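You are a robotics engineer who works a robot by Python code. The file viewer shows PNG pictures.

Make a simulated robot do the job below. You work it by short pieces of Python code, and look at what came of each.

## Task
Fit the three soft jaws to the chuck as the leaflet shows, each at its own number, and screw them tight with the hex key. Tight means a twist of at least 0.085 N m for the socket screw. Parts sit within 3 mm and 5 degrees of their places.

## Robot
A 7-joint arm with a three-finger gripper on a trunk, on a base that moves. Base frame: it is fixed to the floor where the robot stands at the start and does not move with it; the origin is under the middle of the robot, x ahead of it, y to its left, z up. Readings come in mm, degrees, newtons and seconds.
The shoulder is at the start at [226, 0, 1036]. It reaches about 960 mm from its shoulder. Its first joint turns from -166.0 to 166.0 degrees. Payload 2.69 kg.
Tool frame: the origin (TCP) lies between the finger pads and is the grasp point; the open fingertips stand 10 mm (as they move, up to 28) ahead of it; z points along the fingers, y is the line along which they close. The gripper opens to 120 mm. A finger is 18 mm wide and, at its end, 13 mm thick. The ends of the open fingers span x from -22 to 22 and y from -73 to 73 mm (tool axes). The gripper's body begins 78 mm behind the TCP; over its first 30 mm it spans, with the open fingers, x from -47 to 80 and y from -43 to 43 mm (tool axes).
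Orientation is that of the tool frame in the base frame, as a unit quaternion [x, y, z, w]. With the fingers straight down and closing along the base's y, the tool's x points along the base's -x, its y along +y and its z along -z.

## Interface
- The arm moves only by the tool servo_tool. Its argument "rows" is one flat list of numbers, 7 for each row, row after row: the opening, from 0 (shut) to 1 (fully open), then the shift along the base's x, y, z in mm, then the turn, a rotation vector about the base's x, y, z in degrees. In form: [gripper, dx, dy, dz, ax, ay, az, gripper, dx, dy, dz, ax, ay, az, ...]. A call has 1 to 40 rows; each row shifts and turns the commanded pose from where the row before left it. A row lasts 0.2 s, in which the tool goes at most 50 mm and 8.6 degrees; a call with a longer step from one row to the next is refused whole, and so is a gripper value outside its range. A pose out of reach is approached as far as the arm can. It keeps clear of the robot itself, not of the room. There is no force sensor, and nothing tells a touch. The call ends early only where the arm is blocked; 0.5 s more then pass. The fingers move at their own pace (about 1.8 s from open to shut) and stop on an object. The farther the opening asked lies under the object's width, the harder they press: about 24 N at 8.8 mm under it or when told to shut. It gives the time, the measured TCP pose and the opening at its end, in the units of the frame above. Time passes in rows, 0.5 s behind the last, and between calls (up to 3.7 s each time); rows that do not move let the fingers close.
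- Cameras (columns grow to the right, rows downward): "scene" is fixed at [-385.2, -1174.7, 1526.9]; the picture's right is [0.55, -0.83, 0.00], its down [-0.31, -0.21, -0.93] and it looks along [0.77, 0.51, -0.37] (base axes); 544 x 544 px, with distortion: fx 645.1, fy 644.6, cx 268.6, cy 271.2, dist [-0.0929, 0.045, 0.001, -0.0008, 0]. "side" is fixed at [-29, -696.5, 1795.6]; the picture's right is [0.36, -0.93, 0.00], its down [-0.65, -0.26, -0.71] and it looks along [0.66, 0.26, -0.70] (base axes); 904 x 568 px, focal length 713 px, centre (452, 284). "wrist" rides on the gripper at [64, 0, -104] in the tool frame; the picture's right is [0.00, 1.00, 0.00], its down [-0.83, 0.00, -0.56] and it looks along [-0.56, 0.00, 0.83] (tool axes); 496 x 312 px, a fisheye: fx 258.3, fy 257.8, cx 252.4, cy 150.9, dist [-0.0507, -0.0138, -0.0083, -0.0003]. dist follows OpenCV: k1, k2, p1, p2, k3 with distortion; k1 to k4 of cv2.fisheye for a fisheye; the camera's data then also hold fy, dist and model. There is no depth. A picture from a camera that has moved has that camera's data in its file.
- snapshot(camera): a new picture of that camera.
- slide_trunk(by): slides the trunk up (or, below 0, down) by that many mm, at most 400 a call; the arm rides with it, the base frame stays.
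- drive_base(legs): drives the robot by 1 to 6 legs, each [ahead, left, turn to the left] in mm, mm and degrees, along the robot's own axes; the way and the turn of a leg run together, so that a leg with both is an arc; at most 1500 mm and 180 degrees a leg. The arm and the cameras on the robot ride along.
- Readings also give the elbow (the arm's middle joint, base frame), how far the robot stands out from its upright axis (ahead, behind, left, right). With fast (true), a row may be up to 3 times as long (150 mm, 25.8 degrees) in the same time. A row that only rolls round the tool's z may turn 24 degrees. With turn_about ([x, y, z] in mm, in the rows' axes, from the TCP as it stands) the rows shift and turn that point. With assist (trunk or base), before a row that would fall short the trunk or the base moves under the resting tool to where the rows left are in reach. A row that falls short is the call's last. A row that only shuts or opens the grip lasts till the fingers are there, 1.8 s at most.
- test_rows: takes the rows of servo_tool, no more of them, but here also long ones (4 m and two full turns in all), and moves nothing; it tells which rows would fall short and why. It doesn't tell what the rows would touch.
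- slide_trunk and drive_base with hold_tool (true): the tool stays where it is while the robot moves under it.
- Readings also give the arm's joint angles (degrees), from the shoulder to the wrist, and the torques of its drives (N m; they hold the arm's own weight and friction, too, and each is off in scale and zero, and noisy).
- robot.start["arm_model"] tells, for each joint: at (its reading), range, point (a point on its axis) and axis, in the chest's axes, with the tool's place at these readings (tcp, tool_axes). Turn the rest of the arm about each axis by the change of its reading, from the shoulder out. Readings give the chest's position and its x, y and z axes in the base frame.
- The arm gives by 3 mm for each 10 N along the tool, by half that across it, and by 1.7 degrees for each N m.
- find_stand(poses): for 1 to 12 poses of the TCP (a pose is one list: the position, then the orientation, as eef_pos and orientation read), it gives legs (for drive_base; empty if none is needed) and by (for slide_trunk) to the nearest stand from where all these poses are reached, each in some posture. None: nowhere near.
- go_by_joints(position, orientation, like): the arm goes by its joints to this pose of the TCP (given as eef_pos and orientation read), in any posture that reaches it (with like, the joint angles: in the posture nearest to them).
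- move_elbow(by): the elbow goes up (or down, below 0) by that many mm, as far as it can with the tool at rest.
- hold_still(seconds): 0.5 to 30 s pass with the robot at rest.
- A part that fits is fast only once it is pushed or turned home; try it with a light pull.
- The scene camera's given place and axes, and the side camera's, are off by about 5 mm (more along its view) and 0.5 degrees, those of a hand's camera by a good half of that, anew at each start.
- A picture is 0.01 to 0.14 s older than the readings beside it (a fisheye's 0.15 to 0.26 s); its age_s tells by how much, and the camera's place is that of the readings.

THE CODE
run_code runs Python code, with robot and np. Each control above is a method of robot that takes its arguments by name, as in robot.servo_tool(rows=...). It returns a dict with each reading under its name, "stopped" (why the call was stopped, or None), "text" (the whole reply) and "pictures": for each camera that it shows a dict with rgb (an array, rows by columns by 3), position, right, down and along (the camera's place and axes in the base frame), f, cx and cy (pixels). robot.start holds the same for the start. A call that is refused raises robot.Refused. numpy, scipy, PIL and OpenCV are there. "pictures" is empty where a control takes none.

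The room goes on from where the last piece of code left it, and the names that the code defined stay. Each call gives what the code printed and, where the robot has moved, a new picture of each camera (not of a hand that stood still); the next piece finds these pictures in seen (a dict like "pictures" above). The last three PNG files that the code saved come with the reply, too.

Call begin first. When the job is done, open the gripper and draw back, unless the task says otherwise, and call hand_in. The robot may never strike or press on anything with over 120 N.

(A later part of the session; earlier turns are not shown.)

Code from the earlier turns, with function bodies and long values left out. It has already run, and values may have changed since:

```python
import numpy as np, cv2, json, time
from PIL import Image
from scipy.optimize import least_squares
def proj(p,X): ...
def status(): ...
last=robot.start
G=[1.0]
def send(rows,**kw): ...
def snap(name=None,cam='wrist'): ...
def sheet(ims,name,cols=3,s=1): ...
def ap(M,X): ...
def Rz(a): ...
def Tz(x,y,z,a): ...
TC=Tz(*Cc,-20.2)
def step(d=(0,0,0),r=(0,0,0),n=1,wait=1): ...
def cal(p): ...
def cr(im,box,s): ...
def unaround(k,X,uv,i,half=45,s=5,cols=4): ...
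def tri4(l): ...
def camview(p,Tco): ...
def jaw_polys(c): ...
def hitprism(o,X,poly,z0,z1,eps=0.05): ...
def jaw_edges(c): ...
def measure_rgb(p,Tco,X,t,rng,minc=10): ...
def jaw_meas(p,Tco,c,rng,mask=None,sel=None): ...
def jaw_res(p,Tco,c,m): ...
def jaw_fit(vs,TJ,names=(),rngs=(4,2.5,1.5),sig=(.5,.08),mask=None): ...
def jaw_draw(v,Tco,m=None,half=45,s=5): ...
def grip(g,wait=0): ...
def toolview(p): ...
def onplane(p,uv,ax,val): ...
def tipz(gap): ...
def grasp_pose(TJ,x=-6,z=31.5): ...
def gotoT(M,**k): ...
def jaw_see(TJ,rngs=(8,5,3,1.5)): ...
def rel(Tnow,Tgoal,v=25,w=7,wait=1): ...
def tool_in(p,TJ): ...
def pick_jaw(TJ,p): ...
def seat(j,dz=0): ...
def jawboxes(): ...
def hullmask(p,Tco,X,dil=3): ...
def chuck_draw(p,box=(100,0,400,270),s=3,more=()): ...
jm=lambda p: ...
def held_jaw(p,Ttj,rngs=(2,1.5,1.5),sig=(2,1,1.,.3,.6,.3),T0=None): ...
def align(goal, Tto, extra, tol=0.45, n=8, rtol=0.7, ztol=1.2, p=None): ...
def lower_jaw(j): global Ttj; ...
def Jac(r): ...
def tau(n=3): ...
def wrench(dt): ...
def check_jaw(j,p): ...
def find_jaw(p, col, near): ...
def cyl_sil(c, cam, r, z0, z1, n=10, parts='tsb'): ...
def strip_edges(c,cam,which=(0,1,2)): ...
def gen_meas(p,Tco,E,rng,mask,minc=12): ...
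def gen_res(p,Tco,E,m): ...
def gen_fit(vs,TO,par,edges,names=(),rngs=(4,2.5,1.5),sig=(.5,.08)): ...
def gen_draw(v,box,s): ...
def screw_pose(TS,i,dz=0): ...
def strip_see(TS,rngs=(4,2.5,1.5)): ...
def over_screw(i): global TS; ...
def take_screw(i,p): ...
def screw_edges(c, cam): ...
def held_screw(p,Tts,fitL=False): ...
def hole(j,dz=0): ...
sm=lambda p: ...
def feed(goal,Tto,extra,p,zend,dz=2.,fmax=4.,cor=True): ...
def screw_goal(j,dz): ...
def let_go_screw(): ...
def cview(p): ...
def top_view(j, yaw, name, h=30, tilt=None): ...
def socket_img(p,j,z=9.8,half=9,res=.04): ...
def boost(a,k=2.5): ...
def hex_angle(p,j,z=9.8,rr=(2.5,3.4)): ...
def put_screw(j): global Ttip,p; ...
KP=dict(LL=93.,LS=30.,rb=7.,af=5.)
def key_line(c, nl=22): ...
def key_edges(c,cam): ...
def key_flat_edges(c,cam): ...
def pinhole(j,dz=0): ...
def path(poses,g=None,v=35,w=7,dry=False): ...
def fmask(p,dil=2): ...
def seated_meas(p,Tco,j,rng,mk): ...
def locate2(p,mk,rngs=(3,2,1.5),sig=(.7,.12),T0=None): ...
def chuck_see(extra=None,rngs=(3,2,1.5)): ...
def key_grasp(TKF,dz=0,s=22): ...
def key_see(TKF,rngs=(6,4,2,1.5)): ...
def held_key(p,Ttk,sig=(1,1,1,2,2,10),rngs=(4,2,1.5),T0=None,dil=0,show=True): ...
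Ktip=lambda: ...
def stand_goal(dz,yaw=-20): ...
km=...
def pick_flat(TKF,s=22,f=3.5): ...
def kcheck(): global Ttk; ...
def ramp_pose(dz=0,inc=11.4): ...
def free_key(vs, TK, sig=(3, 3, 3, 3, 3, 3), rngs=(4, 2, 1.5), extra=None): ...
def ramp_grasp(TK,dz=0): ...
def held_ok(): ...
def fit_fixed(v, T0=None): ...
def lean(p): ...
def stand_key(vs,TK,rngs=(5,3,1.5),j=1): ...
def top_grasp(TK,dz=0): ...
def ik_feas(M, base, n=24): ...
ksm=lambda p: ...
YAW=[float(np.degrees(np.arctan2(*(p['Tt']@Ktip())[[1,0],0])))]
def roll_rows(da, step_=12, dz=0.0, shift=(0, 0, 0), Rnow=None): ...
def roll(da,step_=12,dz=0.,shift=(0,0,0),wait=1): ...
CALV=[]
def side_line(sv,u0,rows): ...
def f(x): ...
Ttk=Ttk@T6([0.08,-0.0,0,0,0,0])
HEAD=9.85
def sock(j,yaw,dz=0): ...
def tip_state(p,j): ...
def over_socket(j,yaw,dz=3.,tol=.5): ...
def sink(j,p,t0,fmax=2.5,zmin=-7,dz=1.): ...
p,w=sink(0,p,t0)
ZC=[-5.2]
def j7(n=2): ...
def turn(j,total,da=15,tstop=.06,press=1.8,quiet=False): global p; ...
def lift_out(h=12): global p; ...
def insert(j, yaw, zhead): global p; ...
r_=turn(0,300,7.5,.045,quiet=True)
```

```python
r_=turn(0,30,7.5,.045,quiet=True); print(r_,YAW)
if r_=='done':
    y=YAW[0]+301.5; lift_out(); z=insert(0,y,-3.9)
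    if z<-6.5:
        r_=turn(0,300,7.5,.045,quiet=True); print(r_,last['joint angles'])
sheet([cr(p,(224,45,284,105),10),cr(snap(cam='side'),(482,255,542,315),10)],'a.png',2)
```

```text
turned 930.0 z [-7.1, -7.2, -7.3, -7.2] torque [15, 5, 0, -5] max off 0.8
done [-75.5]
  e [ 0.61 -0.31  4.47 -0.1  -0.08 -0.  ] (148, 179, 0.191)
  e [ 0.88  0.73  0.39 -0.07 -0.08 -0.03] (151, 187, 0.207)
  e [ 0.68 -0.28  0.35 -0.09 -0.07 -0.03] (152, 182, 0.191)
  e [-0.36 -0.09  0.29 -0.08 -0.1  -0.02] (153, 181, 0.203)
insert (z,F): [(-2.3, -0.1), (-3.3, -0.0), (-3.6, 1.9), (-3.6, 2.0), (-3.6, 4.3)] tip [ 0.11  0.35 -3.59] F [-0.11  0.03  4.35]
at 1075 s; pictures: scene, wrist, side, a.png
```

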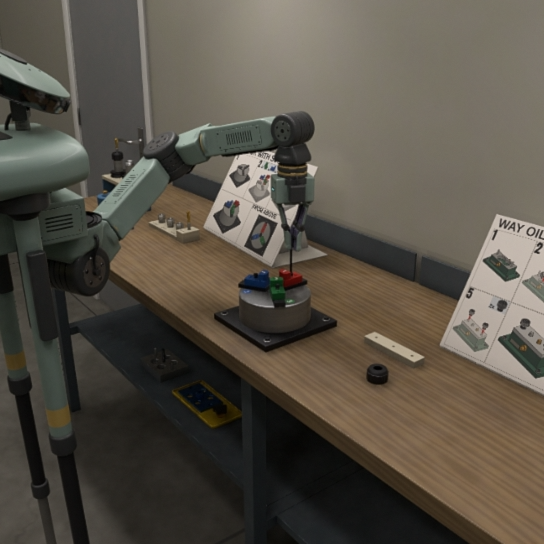

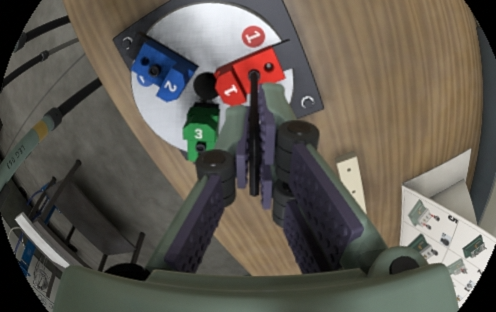

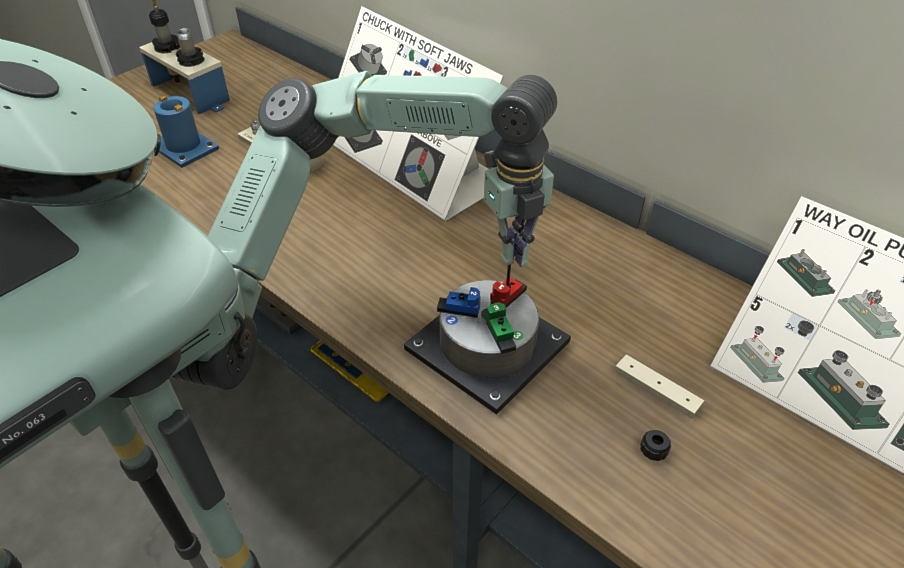

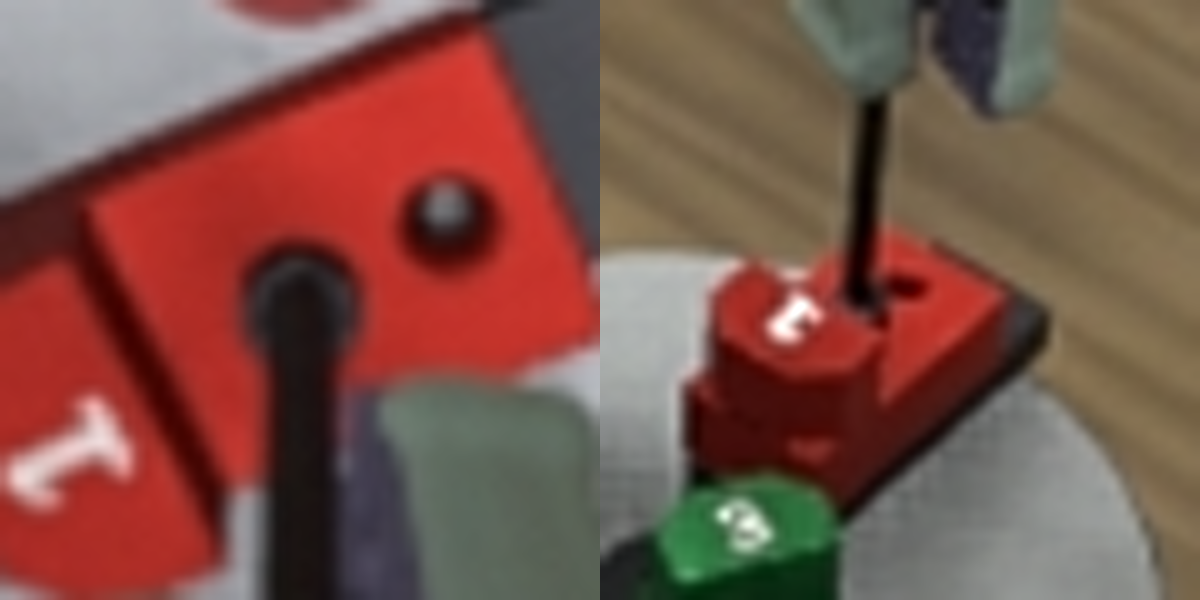

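```python
def seek(j,zrim,seq=(3,3,3,-3,-3,-3,-3,-3,-3,-3,-3,-3,-3,-3,-3,-3,-3)):
    global p
    for a in seq:
        d,y,tl=tip_state(p,j); sh=np.r_[-.5*d[:2],0] if np.hypot(d[0],d[1])>.5 else np.zeros(3)
        roll(a,7,0,sh); p=chuck_see(km,(2.5,1.5)); d,y,tl=tip_state(p,j); print('yaw %.1f'%y,'tip',d)
        if d[2]<zrim-.8: return True
    return False
def bottom(j):
    global p
    t0=None; zs=[]
    for i in range(6):
        d,_,_=tip_state(p,j); zs.append(round(float(d[2]),1))
        if d[2]-ZC[0]>2.0 and len(zs)>1 and abs(zs[-1]-zs[-2])<.2: break
        step((0,0,-1)); ZC[0]-=1; p=chuck_see(km,(2.5,1.5))
    print('bottom',zs,'cmd',round(ZC[0],1)); return tip_state(p,j)[0][2]
if seek(0,-3.6): z=bottom(0)
```

```text
yaw -131.0 tip [ 0.69  0.22 -3.53]
yaw -127.9 tip [ 0.72  0.23 -3.55]
yaw -125.0 tip [-0.21 -0.24 -3.6 ]
yaw -127.9 tip [-0.17 -0.37 -3.61]
yaw -131.0 tip [ 0.07 -0.4  -3.69]
yaw -134.0 tip [-0.54 -0.36 -3.72]
yaw -136.7 tip [-0.18 -0.18 -3.77]
yaw -139.7 tip [-0.25 -0.21 -3.84]
yaw -142.8 tip [-0.44  0.04 -3.78]
yaw -145.9 tip [-0.13  0.03 -3.82]
yaw -148.9 tip [-0.14  0.22 -3.94]
yaw -151.9 tip [-0.44 -0.07 -3.88]
yaw -155.0 tip [-0.36  0.25 -3.95]
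yaw -157.9 tip [-0.96 -0.11 -4.02]
yaw -160.9 tip [-1.03  0.29 -4.07]
yaw -164.0 tip [-0.9   0.33 -4.15]
yaw -167.0 tip [ 0.19  0.12 -4.11]
at 1095 s; pictures: scene, wrist, side
```

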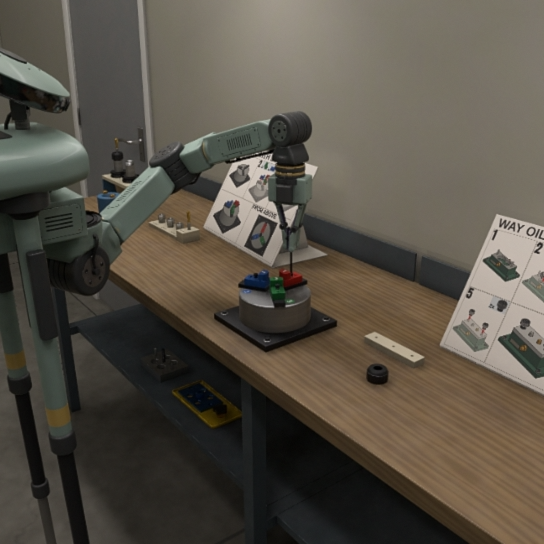

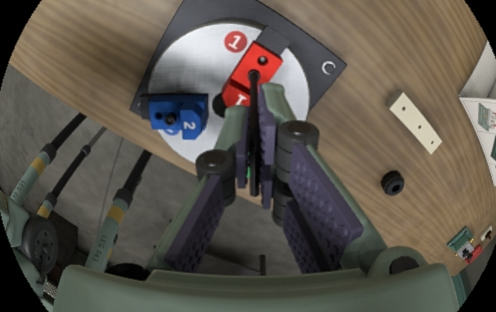

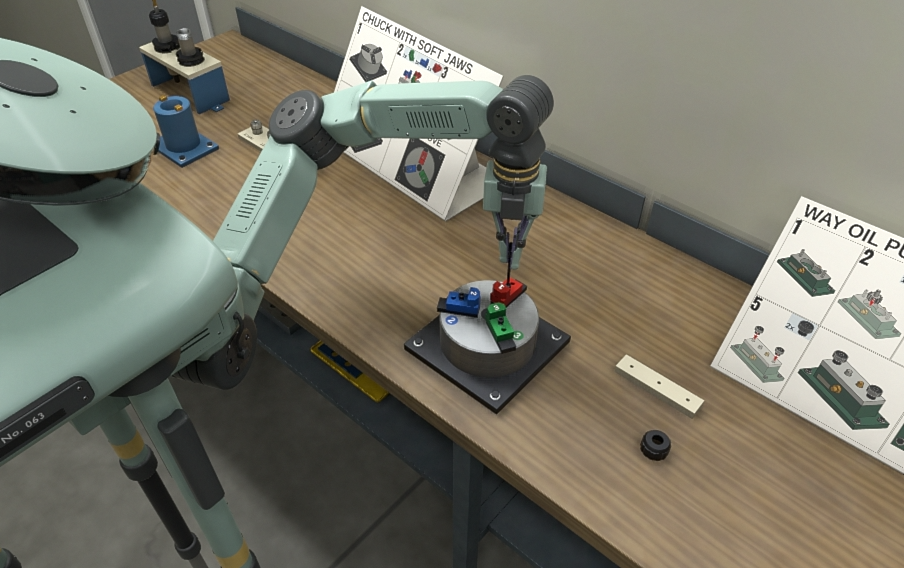

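```python
step((0,0,8),n=3); step((0,0,22),n=2); p=chuck_see(km)
T2=held_key(p,Ttk,(.3,.3,.3,2,1,.3),dil=0)
def read_socket(j,zhead,n=3):
    # key's tip 45 mm to the side of the jaw, low over the chuck's face, so that the camera stands nearly above the socket
    global p
    yaw=-20.2+120*j+90
    while yaw-YAW[0]>180: yaw-=360
    while yaw-YAW[0]<-180: yaw+=360
    if yaw>245: yaw-=360
    roll(yaw-YAW[0],15); X=(hole(j)@Tz(5,42,0,0))[:3,3]
    p=chuck_see(km); assert tip_state(p,j)[0][2]>12
    now=(p['Tt']@Ktip())[:3,3]; step(np.r_[(X-now)[:2],0],n=4); step((0,0,X[2]-14-now[2]),n=5)
    out=[]; ims=[]
    for i in range(n):
        p=chuck_see(km); out.append([hex_angle(p,j,HEAD+zhead,r) for r in [(2.0,2.6),(2.5,3.1),(3,3.6)]]); ims.append(boost(socket_img(p,j,HEAD+zhead),2))
        step(Rz(yaw+40).apply([1.2,0,0]))
    step((0,0,45),n=4); p=chuck_see(km)
    return out,ims
out,ims=read_socket(0,-3.8); print(*out,sep='\n'); sheet(ims,'a.png',3)
```

```text
key: corner [ 4.56 -0.06 -4.77] tip [10.22 -0.4  87.55] short end [-28.58   0.02  -2.74] 45 0.41
[(48.1, 1.68), (48.1, 2.35), (49.7, 1.6)]
[(45.5, 1.89), (43.9, 3.41), (43.3, 1.92)]
[(45.7, 2.18), (45.3, 3.37), (45.9, 2.15)]
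at 1109 s; pictures: scene, wrist, side, a.png
```

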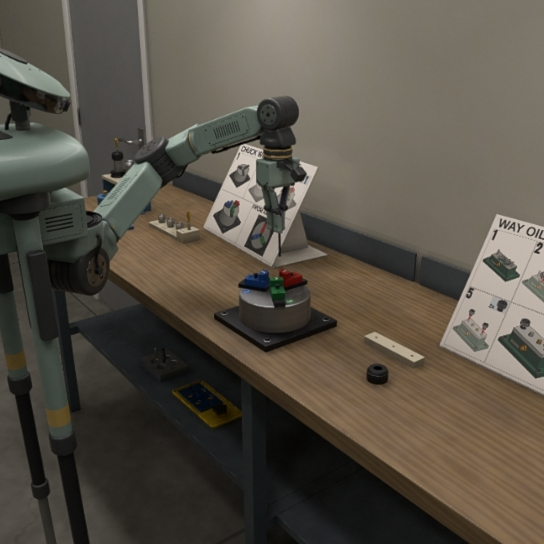

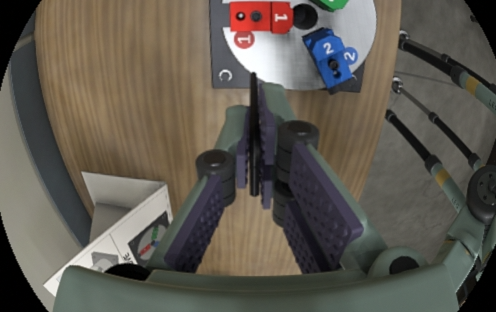

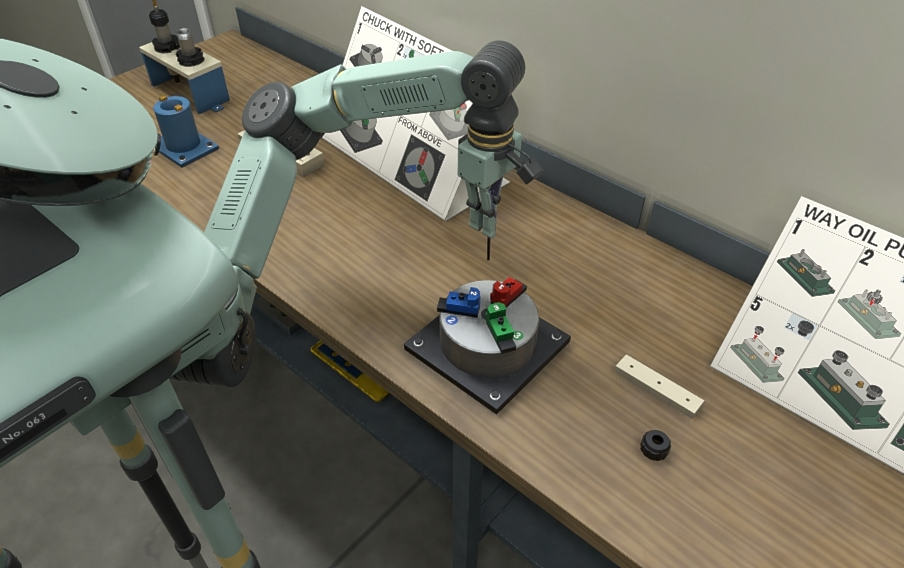

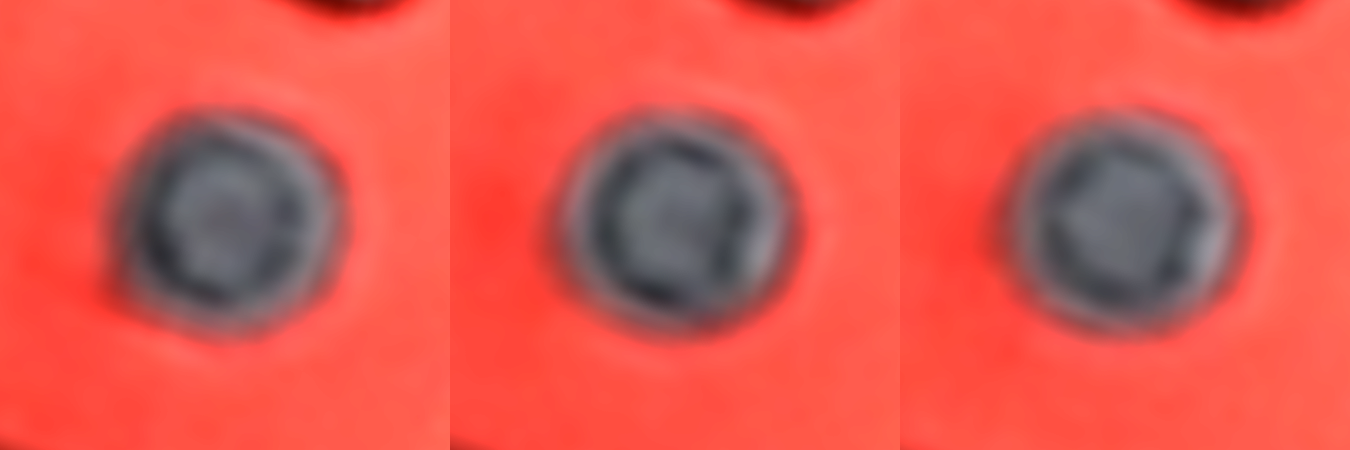

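```python
status()
print(Ttk.round(3)); print(YAW)
```

```text
t 1108.7 pos [789.1, -440.4, 1103.5] q [-0.574, 0.819, 0.001, 0.0] gap 5.1 
 J [-31.8, 114.7, 65.4, 94.5, 61.5, 110.2, 16.7] tau [-1.31, 14.21, -7.76, -3.82, -0.03, -0.11, 0.08] elbow [778.4, -107.8, 1199.3] base [243.2, -64.3, -19.8]
[[-1.    0.    0.    7.02]
 [ 0.    1.    0.   -0.08]
 [ 0.    0.   -1.   -4.4 ]
 [ 0.    0.    0.    1.  ]]
[69.8]
at 1109 s; pictures: none, as the robot has not moved
```

```python
w=snap(); s=snap(cam='side')
Image.fromarray(cv2.resize(w['rgb'],None,fx=2.5,fy=2.5,interpolation=cv2.INTER_CUBIC)).save('w.png')
Image.fromarray(s['rgb']).save('s.png')
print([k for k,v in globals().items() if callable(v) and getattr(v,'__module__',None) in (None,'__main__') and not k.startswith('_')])
```

```text
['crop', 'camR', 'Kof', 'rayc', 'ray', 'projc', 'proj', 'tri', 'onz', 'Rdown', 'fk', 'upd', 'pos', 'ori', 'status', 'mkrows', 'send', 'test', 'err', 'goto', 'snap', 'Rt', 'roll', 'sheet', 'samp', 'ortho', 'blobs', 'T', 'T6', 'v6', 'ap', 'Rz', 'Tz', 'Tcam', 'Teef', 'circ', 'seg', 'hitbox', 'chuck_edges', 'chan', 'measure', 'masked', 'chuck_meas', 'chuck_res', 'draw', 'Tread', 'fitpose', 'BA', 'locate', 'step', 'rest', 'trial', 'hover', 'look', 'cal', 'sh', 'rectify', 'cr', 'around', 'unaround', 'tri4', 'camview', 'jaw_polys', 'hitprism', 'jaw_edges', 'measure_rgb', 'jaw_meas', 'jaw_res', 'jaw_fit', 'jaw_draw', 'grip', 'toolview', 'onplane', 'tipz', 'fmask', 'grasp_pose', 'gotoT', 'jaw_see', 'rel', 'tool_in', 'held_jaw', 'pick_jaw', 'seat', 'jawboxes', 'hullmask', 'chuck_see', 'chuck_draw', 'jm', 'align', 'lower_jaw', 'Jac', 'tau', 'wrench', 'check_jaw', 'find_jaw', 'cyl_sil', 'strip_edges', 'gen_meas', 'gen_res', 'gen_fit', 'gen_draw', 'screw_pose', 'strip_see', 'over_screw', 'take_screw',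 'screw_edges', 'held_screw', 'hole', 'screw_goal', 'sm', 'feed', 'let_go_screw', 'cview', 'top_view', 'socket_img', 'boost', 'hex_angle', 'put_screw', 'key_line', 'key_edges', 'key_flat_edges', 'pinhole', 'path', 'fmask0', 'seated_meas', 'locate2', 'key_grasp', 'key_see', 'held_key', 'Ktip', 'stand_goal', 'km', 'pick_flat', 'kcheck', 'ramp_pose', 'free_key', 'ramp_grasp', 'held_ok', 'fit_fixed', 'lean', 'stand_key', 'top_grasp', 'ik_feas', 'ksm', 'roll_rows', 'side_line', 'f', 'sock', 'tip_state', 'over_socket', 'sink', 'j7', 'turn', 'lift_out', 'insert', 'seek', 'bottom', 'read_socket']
at 1109 s; pictures: w.png, s.png
```

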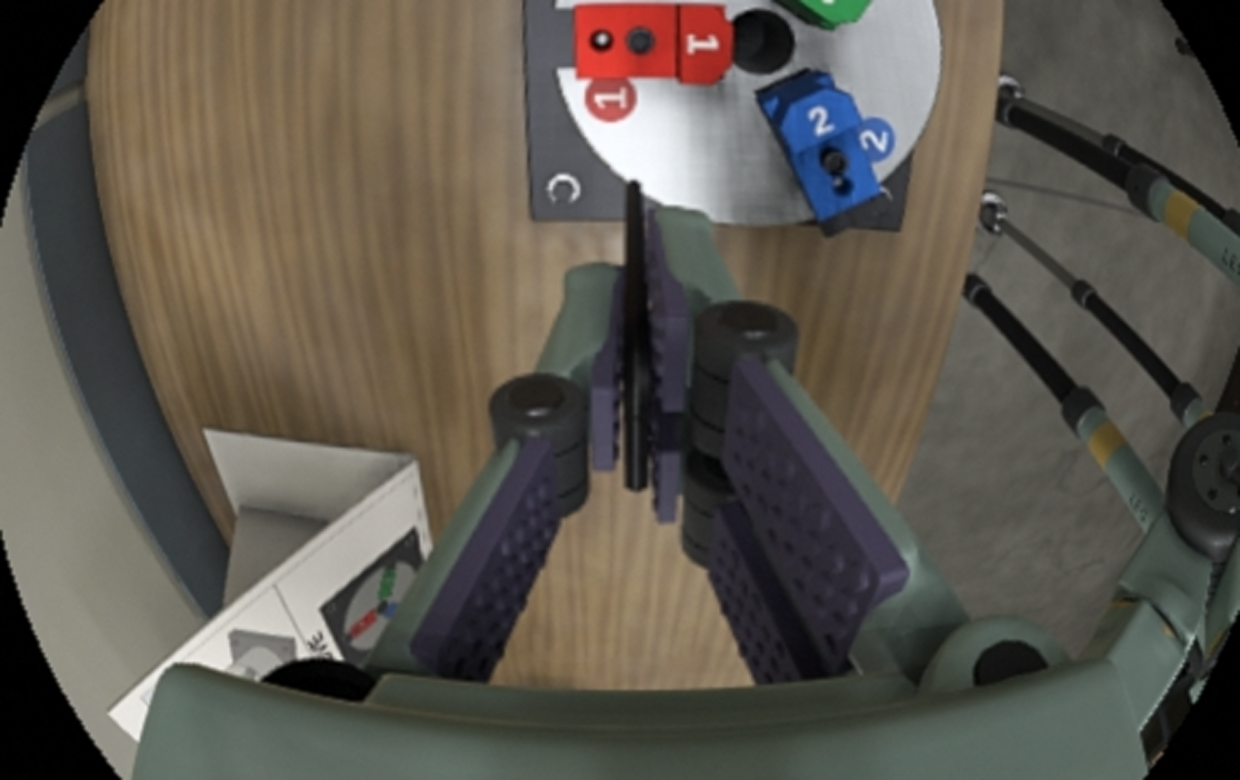

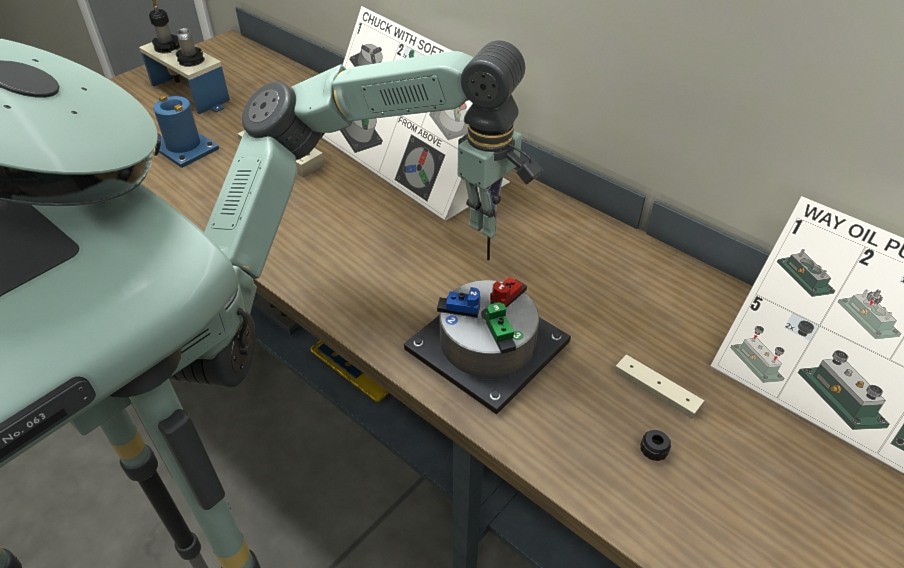

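```python
print([ (np.round(c['Tt'][:3,3],1).tolist(), round(float(np.degrees(np.arctan2((c['Tt']@Ktip())[1,0],(c['Tt']@Ktip())[0,0]))))) for c in CALV])
X=ap(TC,[22,45,60]); p=chuck_see(km); now=(p['Tt']@Ktip())[:3,3]; print(now,X)
step(np.r_[(X-now)[:2],0],n=4); step((0,0,X[2]-now[2]),n=2)
CAL2=[]
roll(160-YAW[0],15)
for y in [160,115,70,25,-20,-65]:
    if abs(y-YAW[0])>1: roll(y-YAW[0],15)
    p=chuck_see(km); p['sv']=snap(cam='side'); CAL2.append(p); print(y,(p['Tt']@Ktip())[:3,3],p['q'],last['joint angles'][6])
sheet([cr(c,(222,50,284,210),4) for c in CAL2]+[cr(c,(222,50,284,210),4) for c in CALV[:6]],'a.png',cols=6)
sheet([cr(c['sv'],(450,200,520,310),4) for c in CAL2],'b.png',cols=6)
```

```text
[([764.3, -444.2, 1100.9], -72), ([768.9, -440.9, 1100.6], -27), ([769.0, -435.9, 1101.0], 18), ([766.2, -430.8, 1100.9], 63), ([760.2, -429.9, 1100.4], 108), ([756.6, -433.9, 1100.0], 153), ([755.2, -439.3, 1100.9], -162), ([758.2, -443.9, 1100.9], -117)]
[ 787.76 -446.64 1015.36] [ 762.94 -438.33 1018.06]
160 [ 762.58 -439.03 1017.52] (169, 118, 0.203) -75.8
115 [ 761.78 -439.6  1017.04] (151, 167, 0.203) -35.2
70 [ 761.34 -439.29 1017.6 ] (130, 113, 0.244) 11.5
25 [ 762.73 -438.25 1017.76] (128, 100, 0.219) 56.3
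-20 [ 762.64 -438.99 1017.28] (133, 181, 0.202) 101.4
-65 [ 762.44 -439.04 1017.98] (158, 167, 0.194) 145.2
at 1123 s; pictures: scene, wrist, side, a.png, b.png
```

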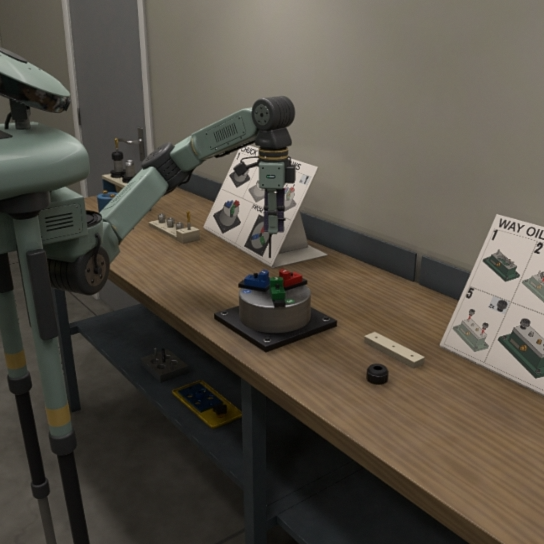

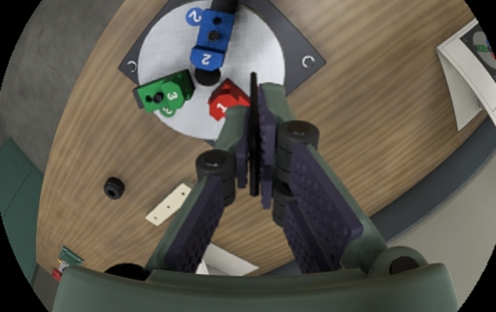

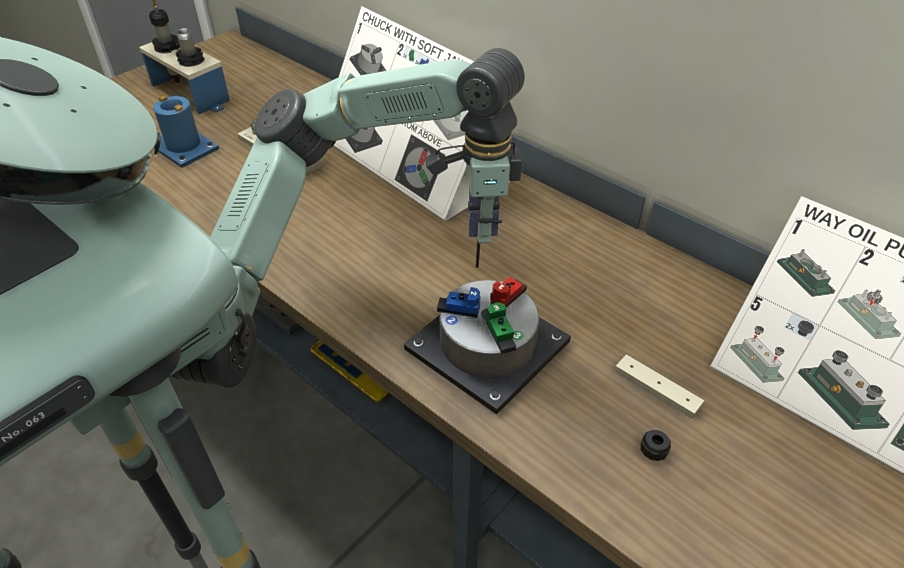

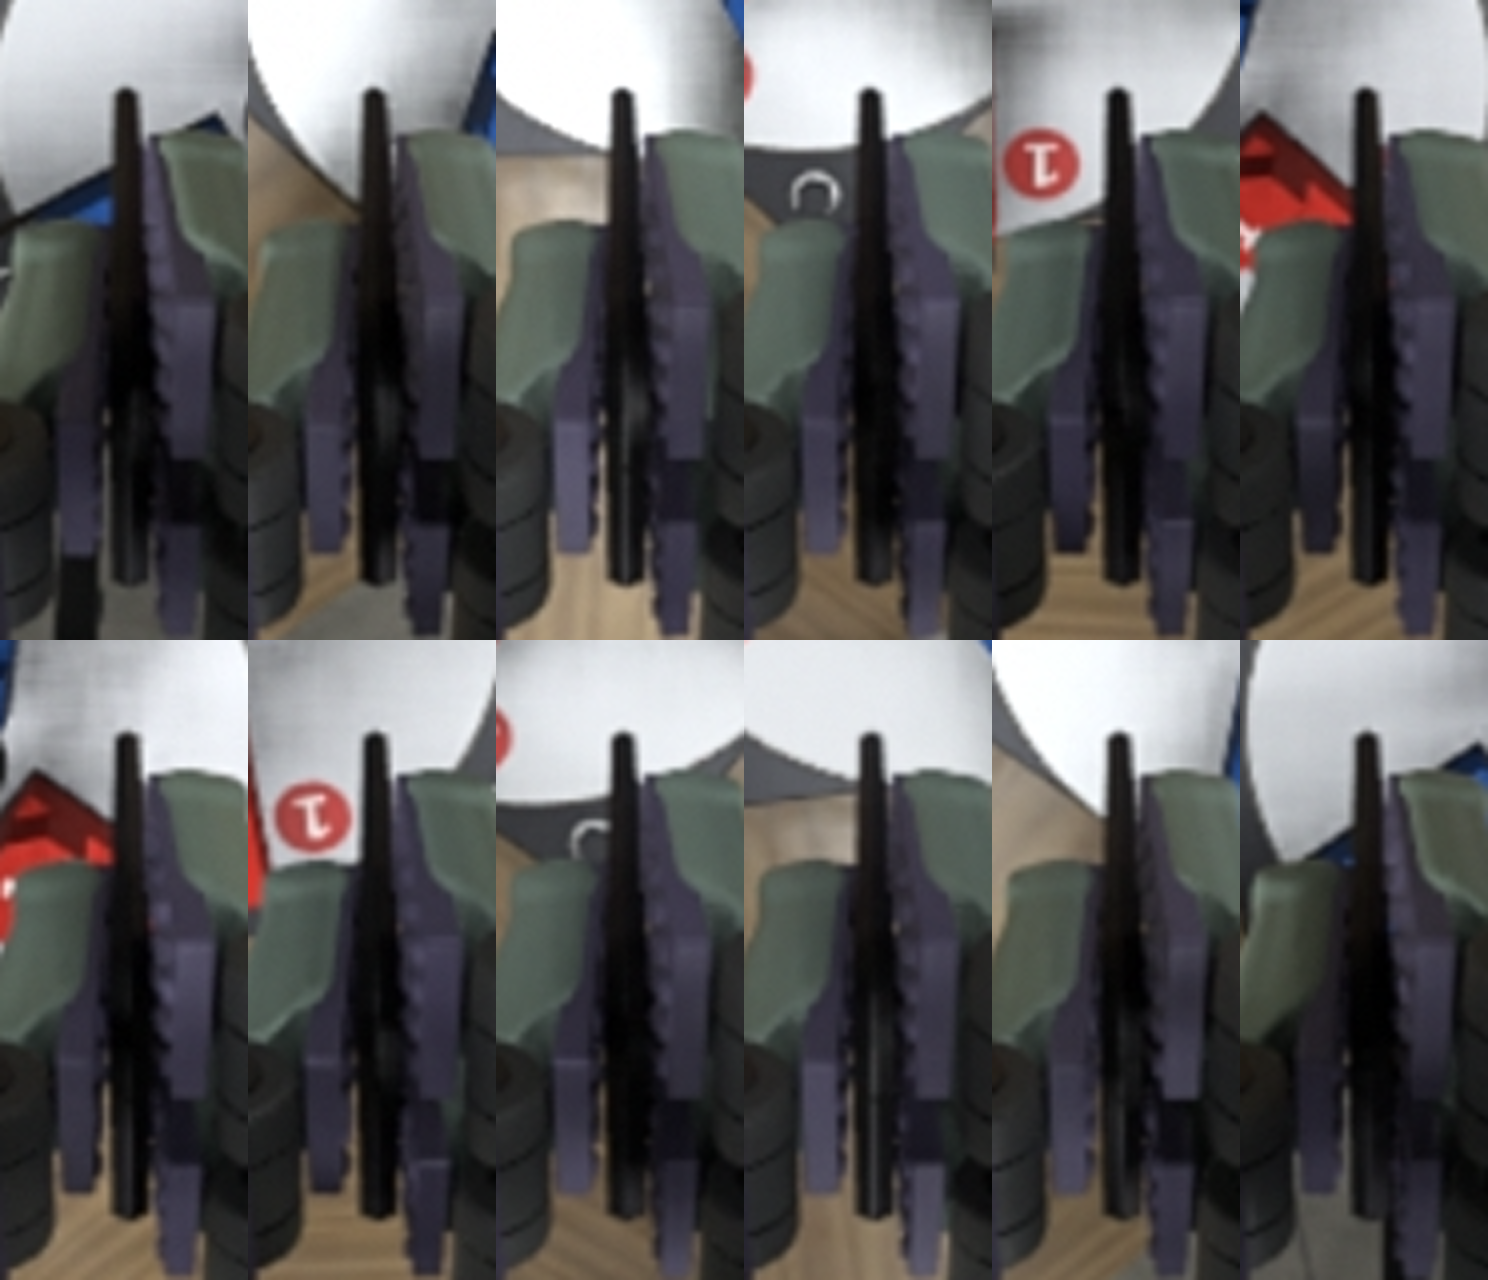

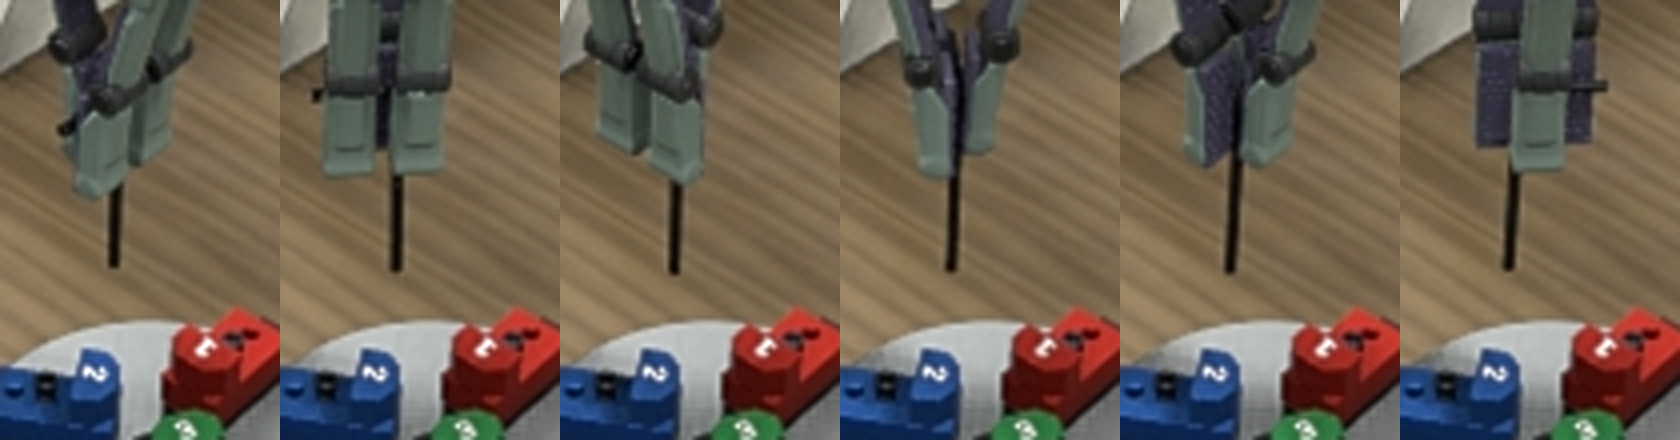

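```python
def sidefit(VS,rows):
    obs=[]
    for c in VS:
        sv=c['sv']; M=c['Tt']@Ttk; uv=proj(sv,ap(M,[[0,0,-KP['LL']+3],[0,0,-KP['LL']+20]]))
        g=sv['rgb'].astype(float).mean(2); r0=rows[len(rows)//2]; u0=int(uv[0,0])-8+np.argmin(g[r0,int(uv[0,0])-8:int(uv[0,0])+9])
        obs.append(side_line(sv,u0,rows))
    def f(x):
        out=[]
        for c,o in zip(VS,obs):
            P=ap(c['Tt'],[[x[0],x[1],88.1],[x[2],x[3],-4.4]]); uv=proj(c['sv'],P)
            out.append(np.interp(rows,uv[::-1,1],uv[::-1,0])+x[4]+x[5]*(np.array(rows)-np.mean(rows))/10-o)
        return np.r_[np.concatenate(out),(x[2]-7)*.1,x[3]*.1]
    s=least_squares(f,[7,0,7,0,0,0]); print(s.x.round(2),np.std(s.fun).round(3), s.fun[:-2].reshape(len(VS),-1).mean(1).round(2)); return s.x
x2=sidefit(CAL2,list(range(250,264)))
x1=sidefit(CALV,list(range(254,267)))
for c in CAL2[1:]: held_key(c,Ttk)
print()
for c in CALV[:5]: held_key(c,Ttk)
```

```text
[ 8.42 -0.49  6.53  0.12 -4.93 -0.  ] 0.093 [-0.01 -0.05  0.13 -0.1   0.    0.03]
[ 7.18  0.01  6.47 -0.79 -4.95 -0.  ] 0.103 [-0.01 -0.01  0.05  0.03 -0.1  -0.01  0.15 -0.1 ]
key: corner [ 4.99 -0.37 -4.18] tip [ 7.51 -0.13 88.28] short end [-28.19   0.11  -3.28] 45 0.23
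key: corner [ 4.51 -0.25 -3.78] tip [ 7.31 -0.17 88.67] short end [-28.68   0.08  -2.77] 45 0.32
key: corner [ 4.78 -0.34 -4.01] tip [ 7.43 -0.14 88.44] short end [-28.4    0.1   -3.06] 44 0.26
key: corner [ 4.95 -0.23 -4.08] tip [ 7.46 -0.17 88.38] short end [-28.24   0.14  -3.18] 46 0.37
key: corner [ 4.67 -0.39 -3.95] tip [ 7.46 -0.1  88.5 ] short end [-28.51   0.1   -2.95] 45 0.27

key: corner [ 5.05 -0.16 -2.64] tip [ 6.18  0.14 89.85] short end [-28.15   0.09  -2.23] 46 0.25
key: corner [ 5.77 -0.43 -3.1 ] tip [ 6.29  0.09 89.39] short end [-27.42   0.25  -2.92] 46 0.29
key: corner [ 6.22 -0.57 -3.59] tip [ 6.44  0.06 88.9 ] short end [-26.97   0.25  -3.51] 43 0.25
key: corner [ 5.82 -0.4  -3.21] tip [ 6.28 -0.02 89.28] short end [-27.37   0.23  -3.05] 46 0.27
key: corner [ 6.23 -0.42 -3.51] tip [ 6.42  0.01 88.99] short end [-26.97   0.1   -3.44] 46 0.29
at 1123 s; pictures: none, as the robot has not moved
```

```python
Ttk_old=Ttk.copy(); Ttk=Ttk.copy(); Ttk[:3,3]=[8.25,-0.33,-4.45]
print(robot.start['arm_model'][6] if isinstance(robot.start['arm_model'],list) else robot.start['arm_model'])
z=insert(0,195.5,-3.8); print(z); status()
```

```text
{'at': [5.86, 118.18, 48.35, 108.32, 46.16, 114.06, 45.11], 'range': [[-164.0, 164.0], [-66.0, 124.0], [-147.0, 147.0], [2.0, 147.0], [-164.0, 164.0], [-115.0, 115.0], [-172.0, 172.0]], 'point': [[100.0, 0.0, 100.0], [100.0, 0.0, 0.0], [194.7, -9.7, 51.0], [402.0, -57.5, 190.7], [352.8, -142.9, 260.0], [195.0, -301.3, 359.8], [195.0, -301.3, 289.8]], 'axis': [[0.0, 0.0, -1.0], [-0.102, -0.9948, 0.0], [0.8768, -0.0899, 0.4723], [0.2832, -0.6971, -0.6586], [-0.6444, -0.647, 0.4077], [0.7085, -0.7057, -0.0001], [0.0, 0.0001, -1.0]], 'slides': [False, False, False, False, False, False, False], 'tcp': [195.0, -301.3, 124.4],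 'tool_axes': [[-1.0, -0.0001, 0.0], [-0.0001, 1.0, 0.0001], [0.0, 0.0001, -1.0]]}
Traceback (most recent call last):
  File "code79", line 8, in insert
    p=over_socket(j,yaw,zhead+2.5,.6); t0=tau(2)
  File "code76", line 9, in over_socket
    if abs(yaw-YAW[0])>3: roll(yaw-YAW[0],15); p=chuck_see(km); d,y,_=tip_state(p,j)
                          ~~~~^^^^^^^^^^^^^^^
  File "code74", line 10, in roll
    r=send(roll_rows(da,step_,dz,shift)+[[G[0],0,0,0,0,0,0]]*wait); YAW[0]+=da; return not r['stopped']
  File "code5", line 11, in send
    r=upd(robot.servo_tool(rows=[float(x) for row in rows[i:i+40] for x in row],**kw))
          ~~~~~~~~~~~~~~~~^^^^^^^^^^^^^^^^^^^^^^^^^^^^^^^^^^^^^^^^^^^^^^^^^^^^^^^^^^^
Refused: row 1 steps farther than a row can; nothing moved
at 1123 s; pictures: scene, wrist, side
```

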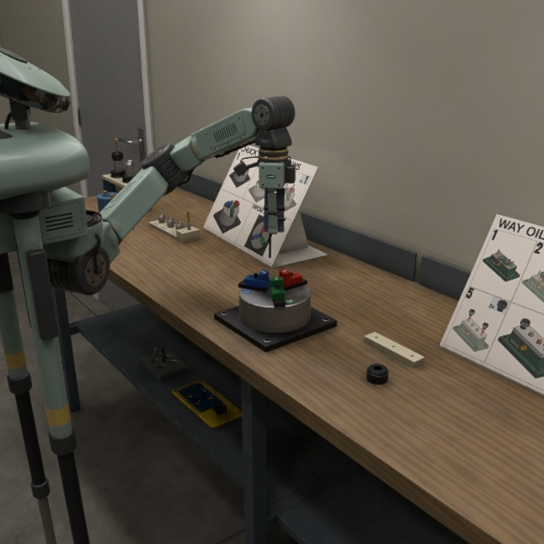

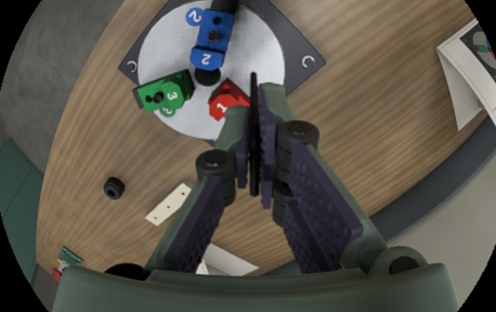

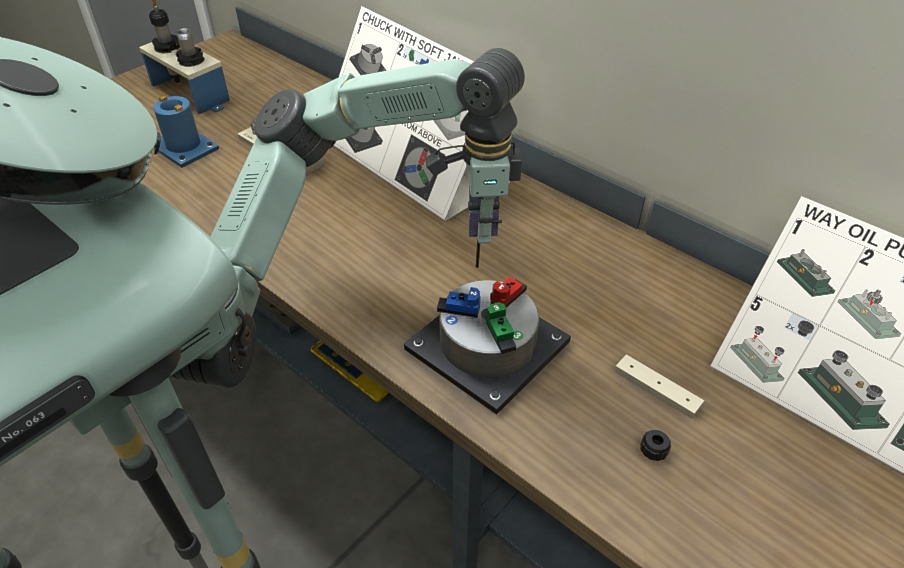

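```python
def roll(da,step_=12,dz=0.,shift=(0,0,0),wait=1):
    step_=min(step_,12)
    try: r=send(roll_rows(da,step_,dz,shift)+[[G[0],0,0,0,0,0,0]]*wait)
    except robot.Refused: r=send(roll_rows(da,8,dz,shift)+[[G[0],0,0,0,0,0,0]]*wait)
    YAW[0]+=da; return not r['stopped']
print(YAW)
z=insert(0,195.5,-3.8); print(z); status()
```

```text
[-64.71693071563908]
  e [-0.53 -0.26  5.55  0.21 -0.08  0.03] (163, 113, 0.181)
  e [ 0.68 -0.03 -0.12  0.22 -0.1   0.04] (163, 116, 0.166)
  e [-0.33 -0.29 -0.13  0.21 -0.13  0.04] (161, 114, 0.157)
insert (z,F): [(-2.7, 0.4), (-3.7, 0.4), (-4.7, 0.8), (-5.2, 1.6), (-6.7, 0.1), (-7.7, 0.3), (-7.7, 2.6)] tip [-0.01  0.28 -7.69] F [ 0.2  -0.11  2.6 ]
-7.690837905233138
t 1148.0 pos [762.9, -490.2, 1073.3] q [0.991, 0.133, 0.001, 0.001] gap 5.1 
 J [-26.1, 118.2, 73.0, 95.2, 59.7, 102.3, -111.9] tau [-1.26, 13.4, -7.14, -4.01, -0.05, -0.09, 0.09] elbow [769.4, -142.8, 1211.8] base [243.2, -64.3, -19.8]
at 1148 s; pictures: scene, wrist, side
```

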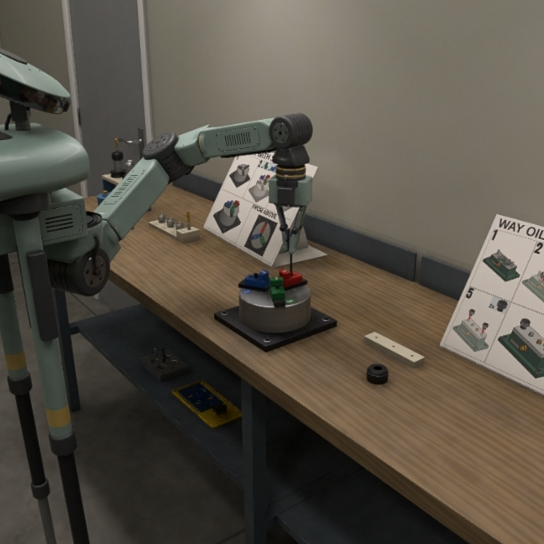

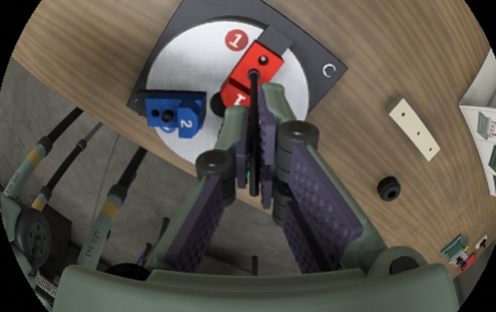

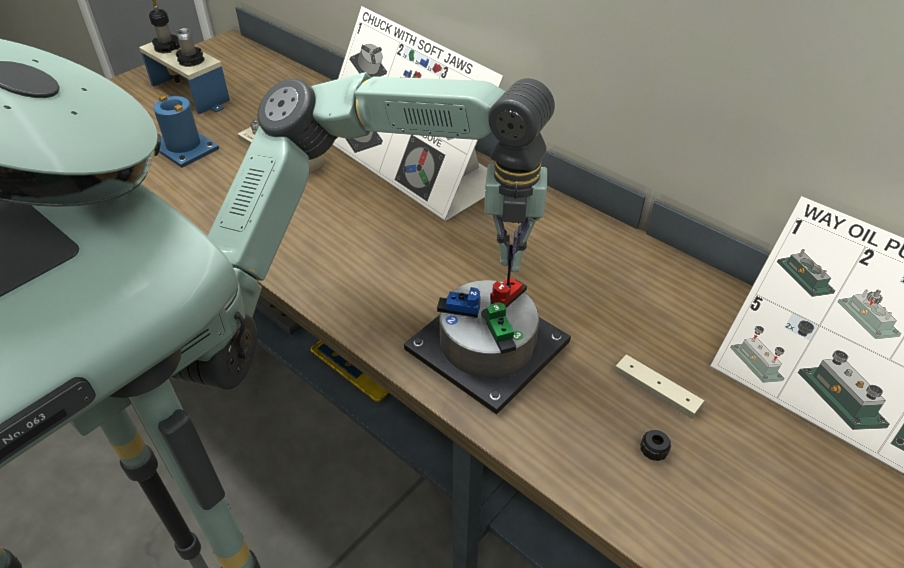

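```python
print(j7(4))
r=turn(0,130,da=10,tstop=.05,press=1.5); print(r)
```

```text
-0.0024999999999999883
turned  940 yaw -174.7 tip [ 0.8   0.09 -7.8 ] cmd z -9.0 torque 0.010 j5,6 [0.02, -0.14] gap 5.1
turned  950 yaw 175.4 tip [ 0.42  0.37 -7.86] cmd z -9.3 torque 0.000 j5,6 [0.02, -0.07] gap 5.1
turned  960 yaw 165.5 tip [-0.32  0.12 -7.98] cmd z -9.3 torque 0.020 j5,6 [-0.19, -0.12] gap 5.1
turned  970 yaw 155.2 tip [-0.52  0.08 -8.07] cmd z -9.3 torque -0.010 j5,6 [-0.16, -0.03] gap 5.1
turned  980 yaw 145.3 tip [-0.51  0.45 -8.3 ] cmd z -9.6 torque 0.005 j5,6 [0.04, -0.02] gap 5.1
turned  990 yaw 135.2 tip [ 0.22  0.23 -8.35] cmd z -9.6 torque -0.015 j5,6 [0.12, -0.04] gap 5.1
turned 1000 yaw 125.5 tip [ 0.15  0.34 -8.44] cmd z -9.9 torque -0.010 j5,6 [-0.08, 0.1] gap 5.1
turned 1010 yaw 115.4 tip [ 0.14  0.31 -8.43] cmd z -9.9 torque 0.000 j5,6 [-0.14, -0.05] gap 5.1
turned 1020 yaw 105.3 tip [ 0.31  0.36 -8.4 ] cmd z -9.9 torque -0.005 j5,6 [0.04, 0.09] gap 5.1
turned 1030 yaw 95.3 tip [ 0.31 -0.4  -8.47] cmd z -9.9 torque -0.010 j5,6 [-0.02, -0.3] gap 5.1
turned 1040 yaw 85.2 tip [-0.06 -0.61 -8.34] cmd z -9.9 torque 0.005 j5,6 [-0.18, -0.06] gap 5.1
turned 1050 yaw 75.3 tip [ 0.15  0.67 -8.43] cmd z -9.9 torque 0.010 j5,6 [-0.26, -0.11] gap 5.1
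turned 1060 yaw 65.2 tip [-0.03 -0.27 -8.55] cmd z -9.9 torque 0.000 j5,6 [-0.01, -0.16] gap 5.1
done
at 1181 s; pictures: scene, wrist, side
```

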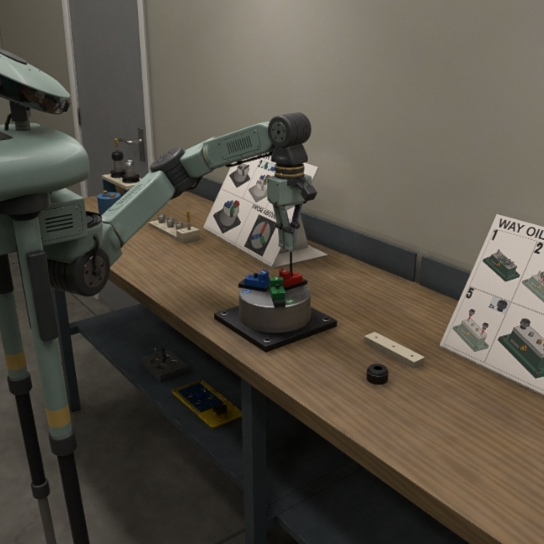

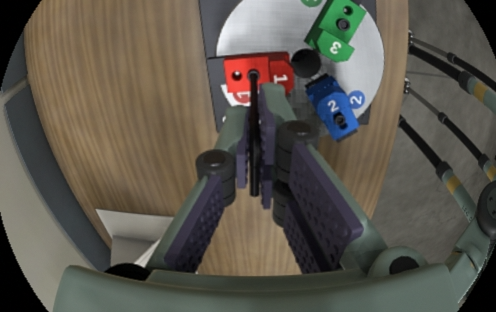

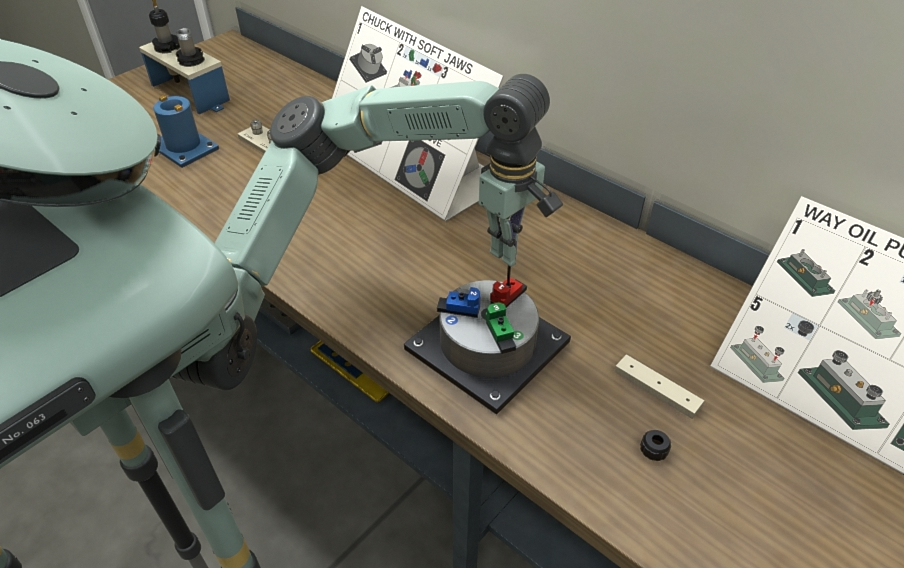

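```python
r=turn(0,140,da=10,tstop=.05,press=1.5); print(r)
```

```text
turned 1070 yaw 55.4 tip [-0.15 -0.06 -8.21] cmd z -9.9 torque 0.000 j5,6 [-0.24, 0.14] gap 5.1
turned 1080 yaw 45.3 tip [-0.32 -0.46 -8.17] cmd z -9.9 torque 0.005 j5,6 [-0.07, -0.15] gap 5.1
turned 1090 yaw 35.2 tip [-0.14 -0.02 -8.2 ] cmd z -9.9 torque 0.000 j5,6 [-0.06, 0.32] gap 5.1
turned 1100 yaw 25.5 tip [-0.21  0.05 -8.28] cmd z -9.9 torque 0.000 j5,6 [-0.22, 0.18] gap 5.1
turned 1110 yaw 15.5 tip [ 0.15  0.33 -8.34] cmd z -9.9 torque 0.000 j5,6 [-0.01, 0.31] gap 5.1
turned 1120 yaw 5.4 tip [ 0.35  0.21 -8.32] cmd z -9.9 torque 0.030 j5,6 [-0.05, 0.2] gap 5.1
turned 1130 yaw -4.9 tip [ 0.22  0.08 -8.42] cmd z -9.9 torque 0.005 j5,6 [-0.03, 0.11] gap 5.1
turned 1140 yaw -14.7 tip [ 0.17 -0.09 -8.56] cmd z -9.9 torque 0.010 j5,6 [-0.13, -0.02] gap 5.1
turned 1150 yaw -24.8 tip [ 0.18 -0.07 -8.41] cmd z -9.9 torque 0.015 j5,6 [-0.07, 0.09] gap 5.1
turned 1160 yaw -34.7 tip [-0.17 -0.1  -8.49] cmd z -9.9 torque -0.010 j5,6 [0.03, 0.01] gap 5.1
turned 1170 yaw -44.9 tip [-0.05  0.16 -8.61] cmd z -9.9 torque 0.010 j5,6 [0.03, 0.09] gap 5.1
turned 1180 yaw -54.9 tip [-0.08  0.31 -8.63] cmd z -10.1 torque 0.000 j5,6 [0.18, -0.13] gap 5.1
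turned 1190 yaw -64.8 tip [ 0.08 -0.29 -8.78] cmd z -10.1 torque 0.005 j5,6 [0.06, -0.19] gap 5.1
turned 1200 yaw -75.0 tip [ 0.1  -0.3  -8.83] cmd z -10.1 torque 0.010 j5,6 [0.03, 0.06] gap 5.1
done
at 1214 s; pictures: scene, wrist, side
```

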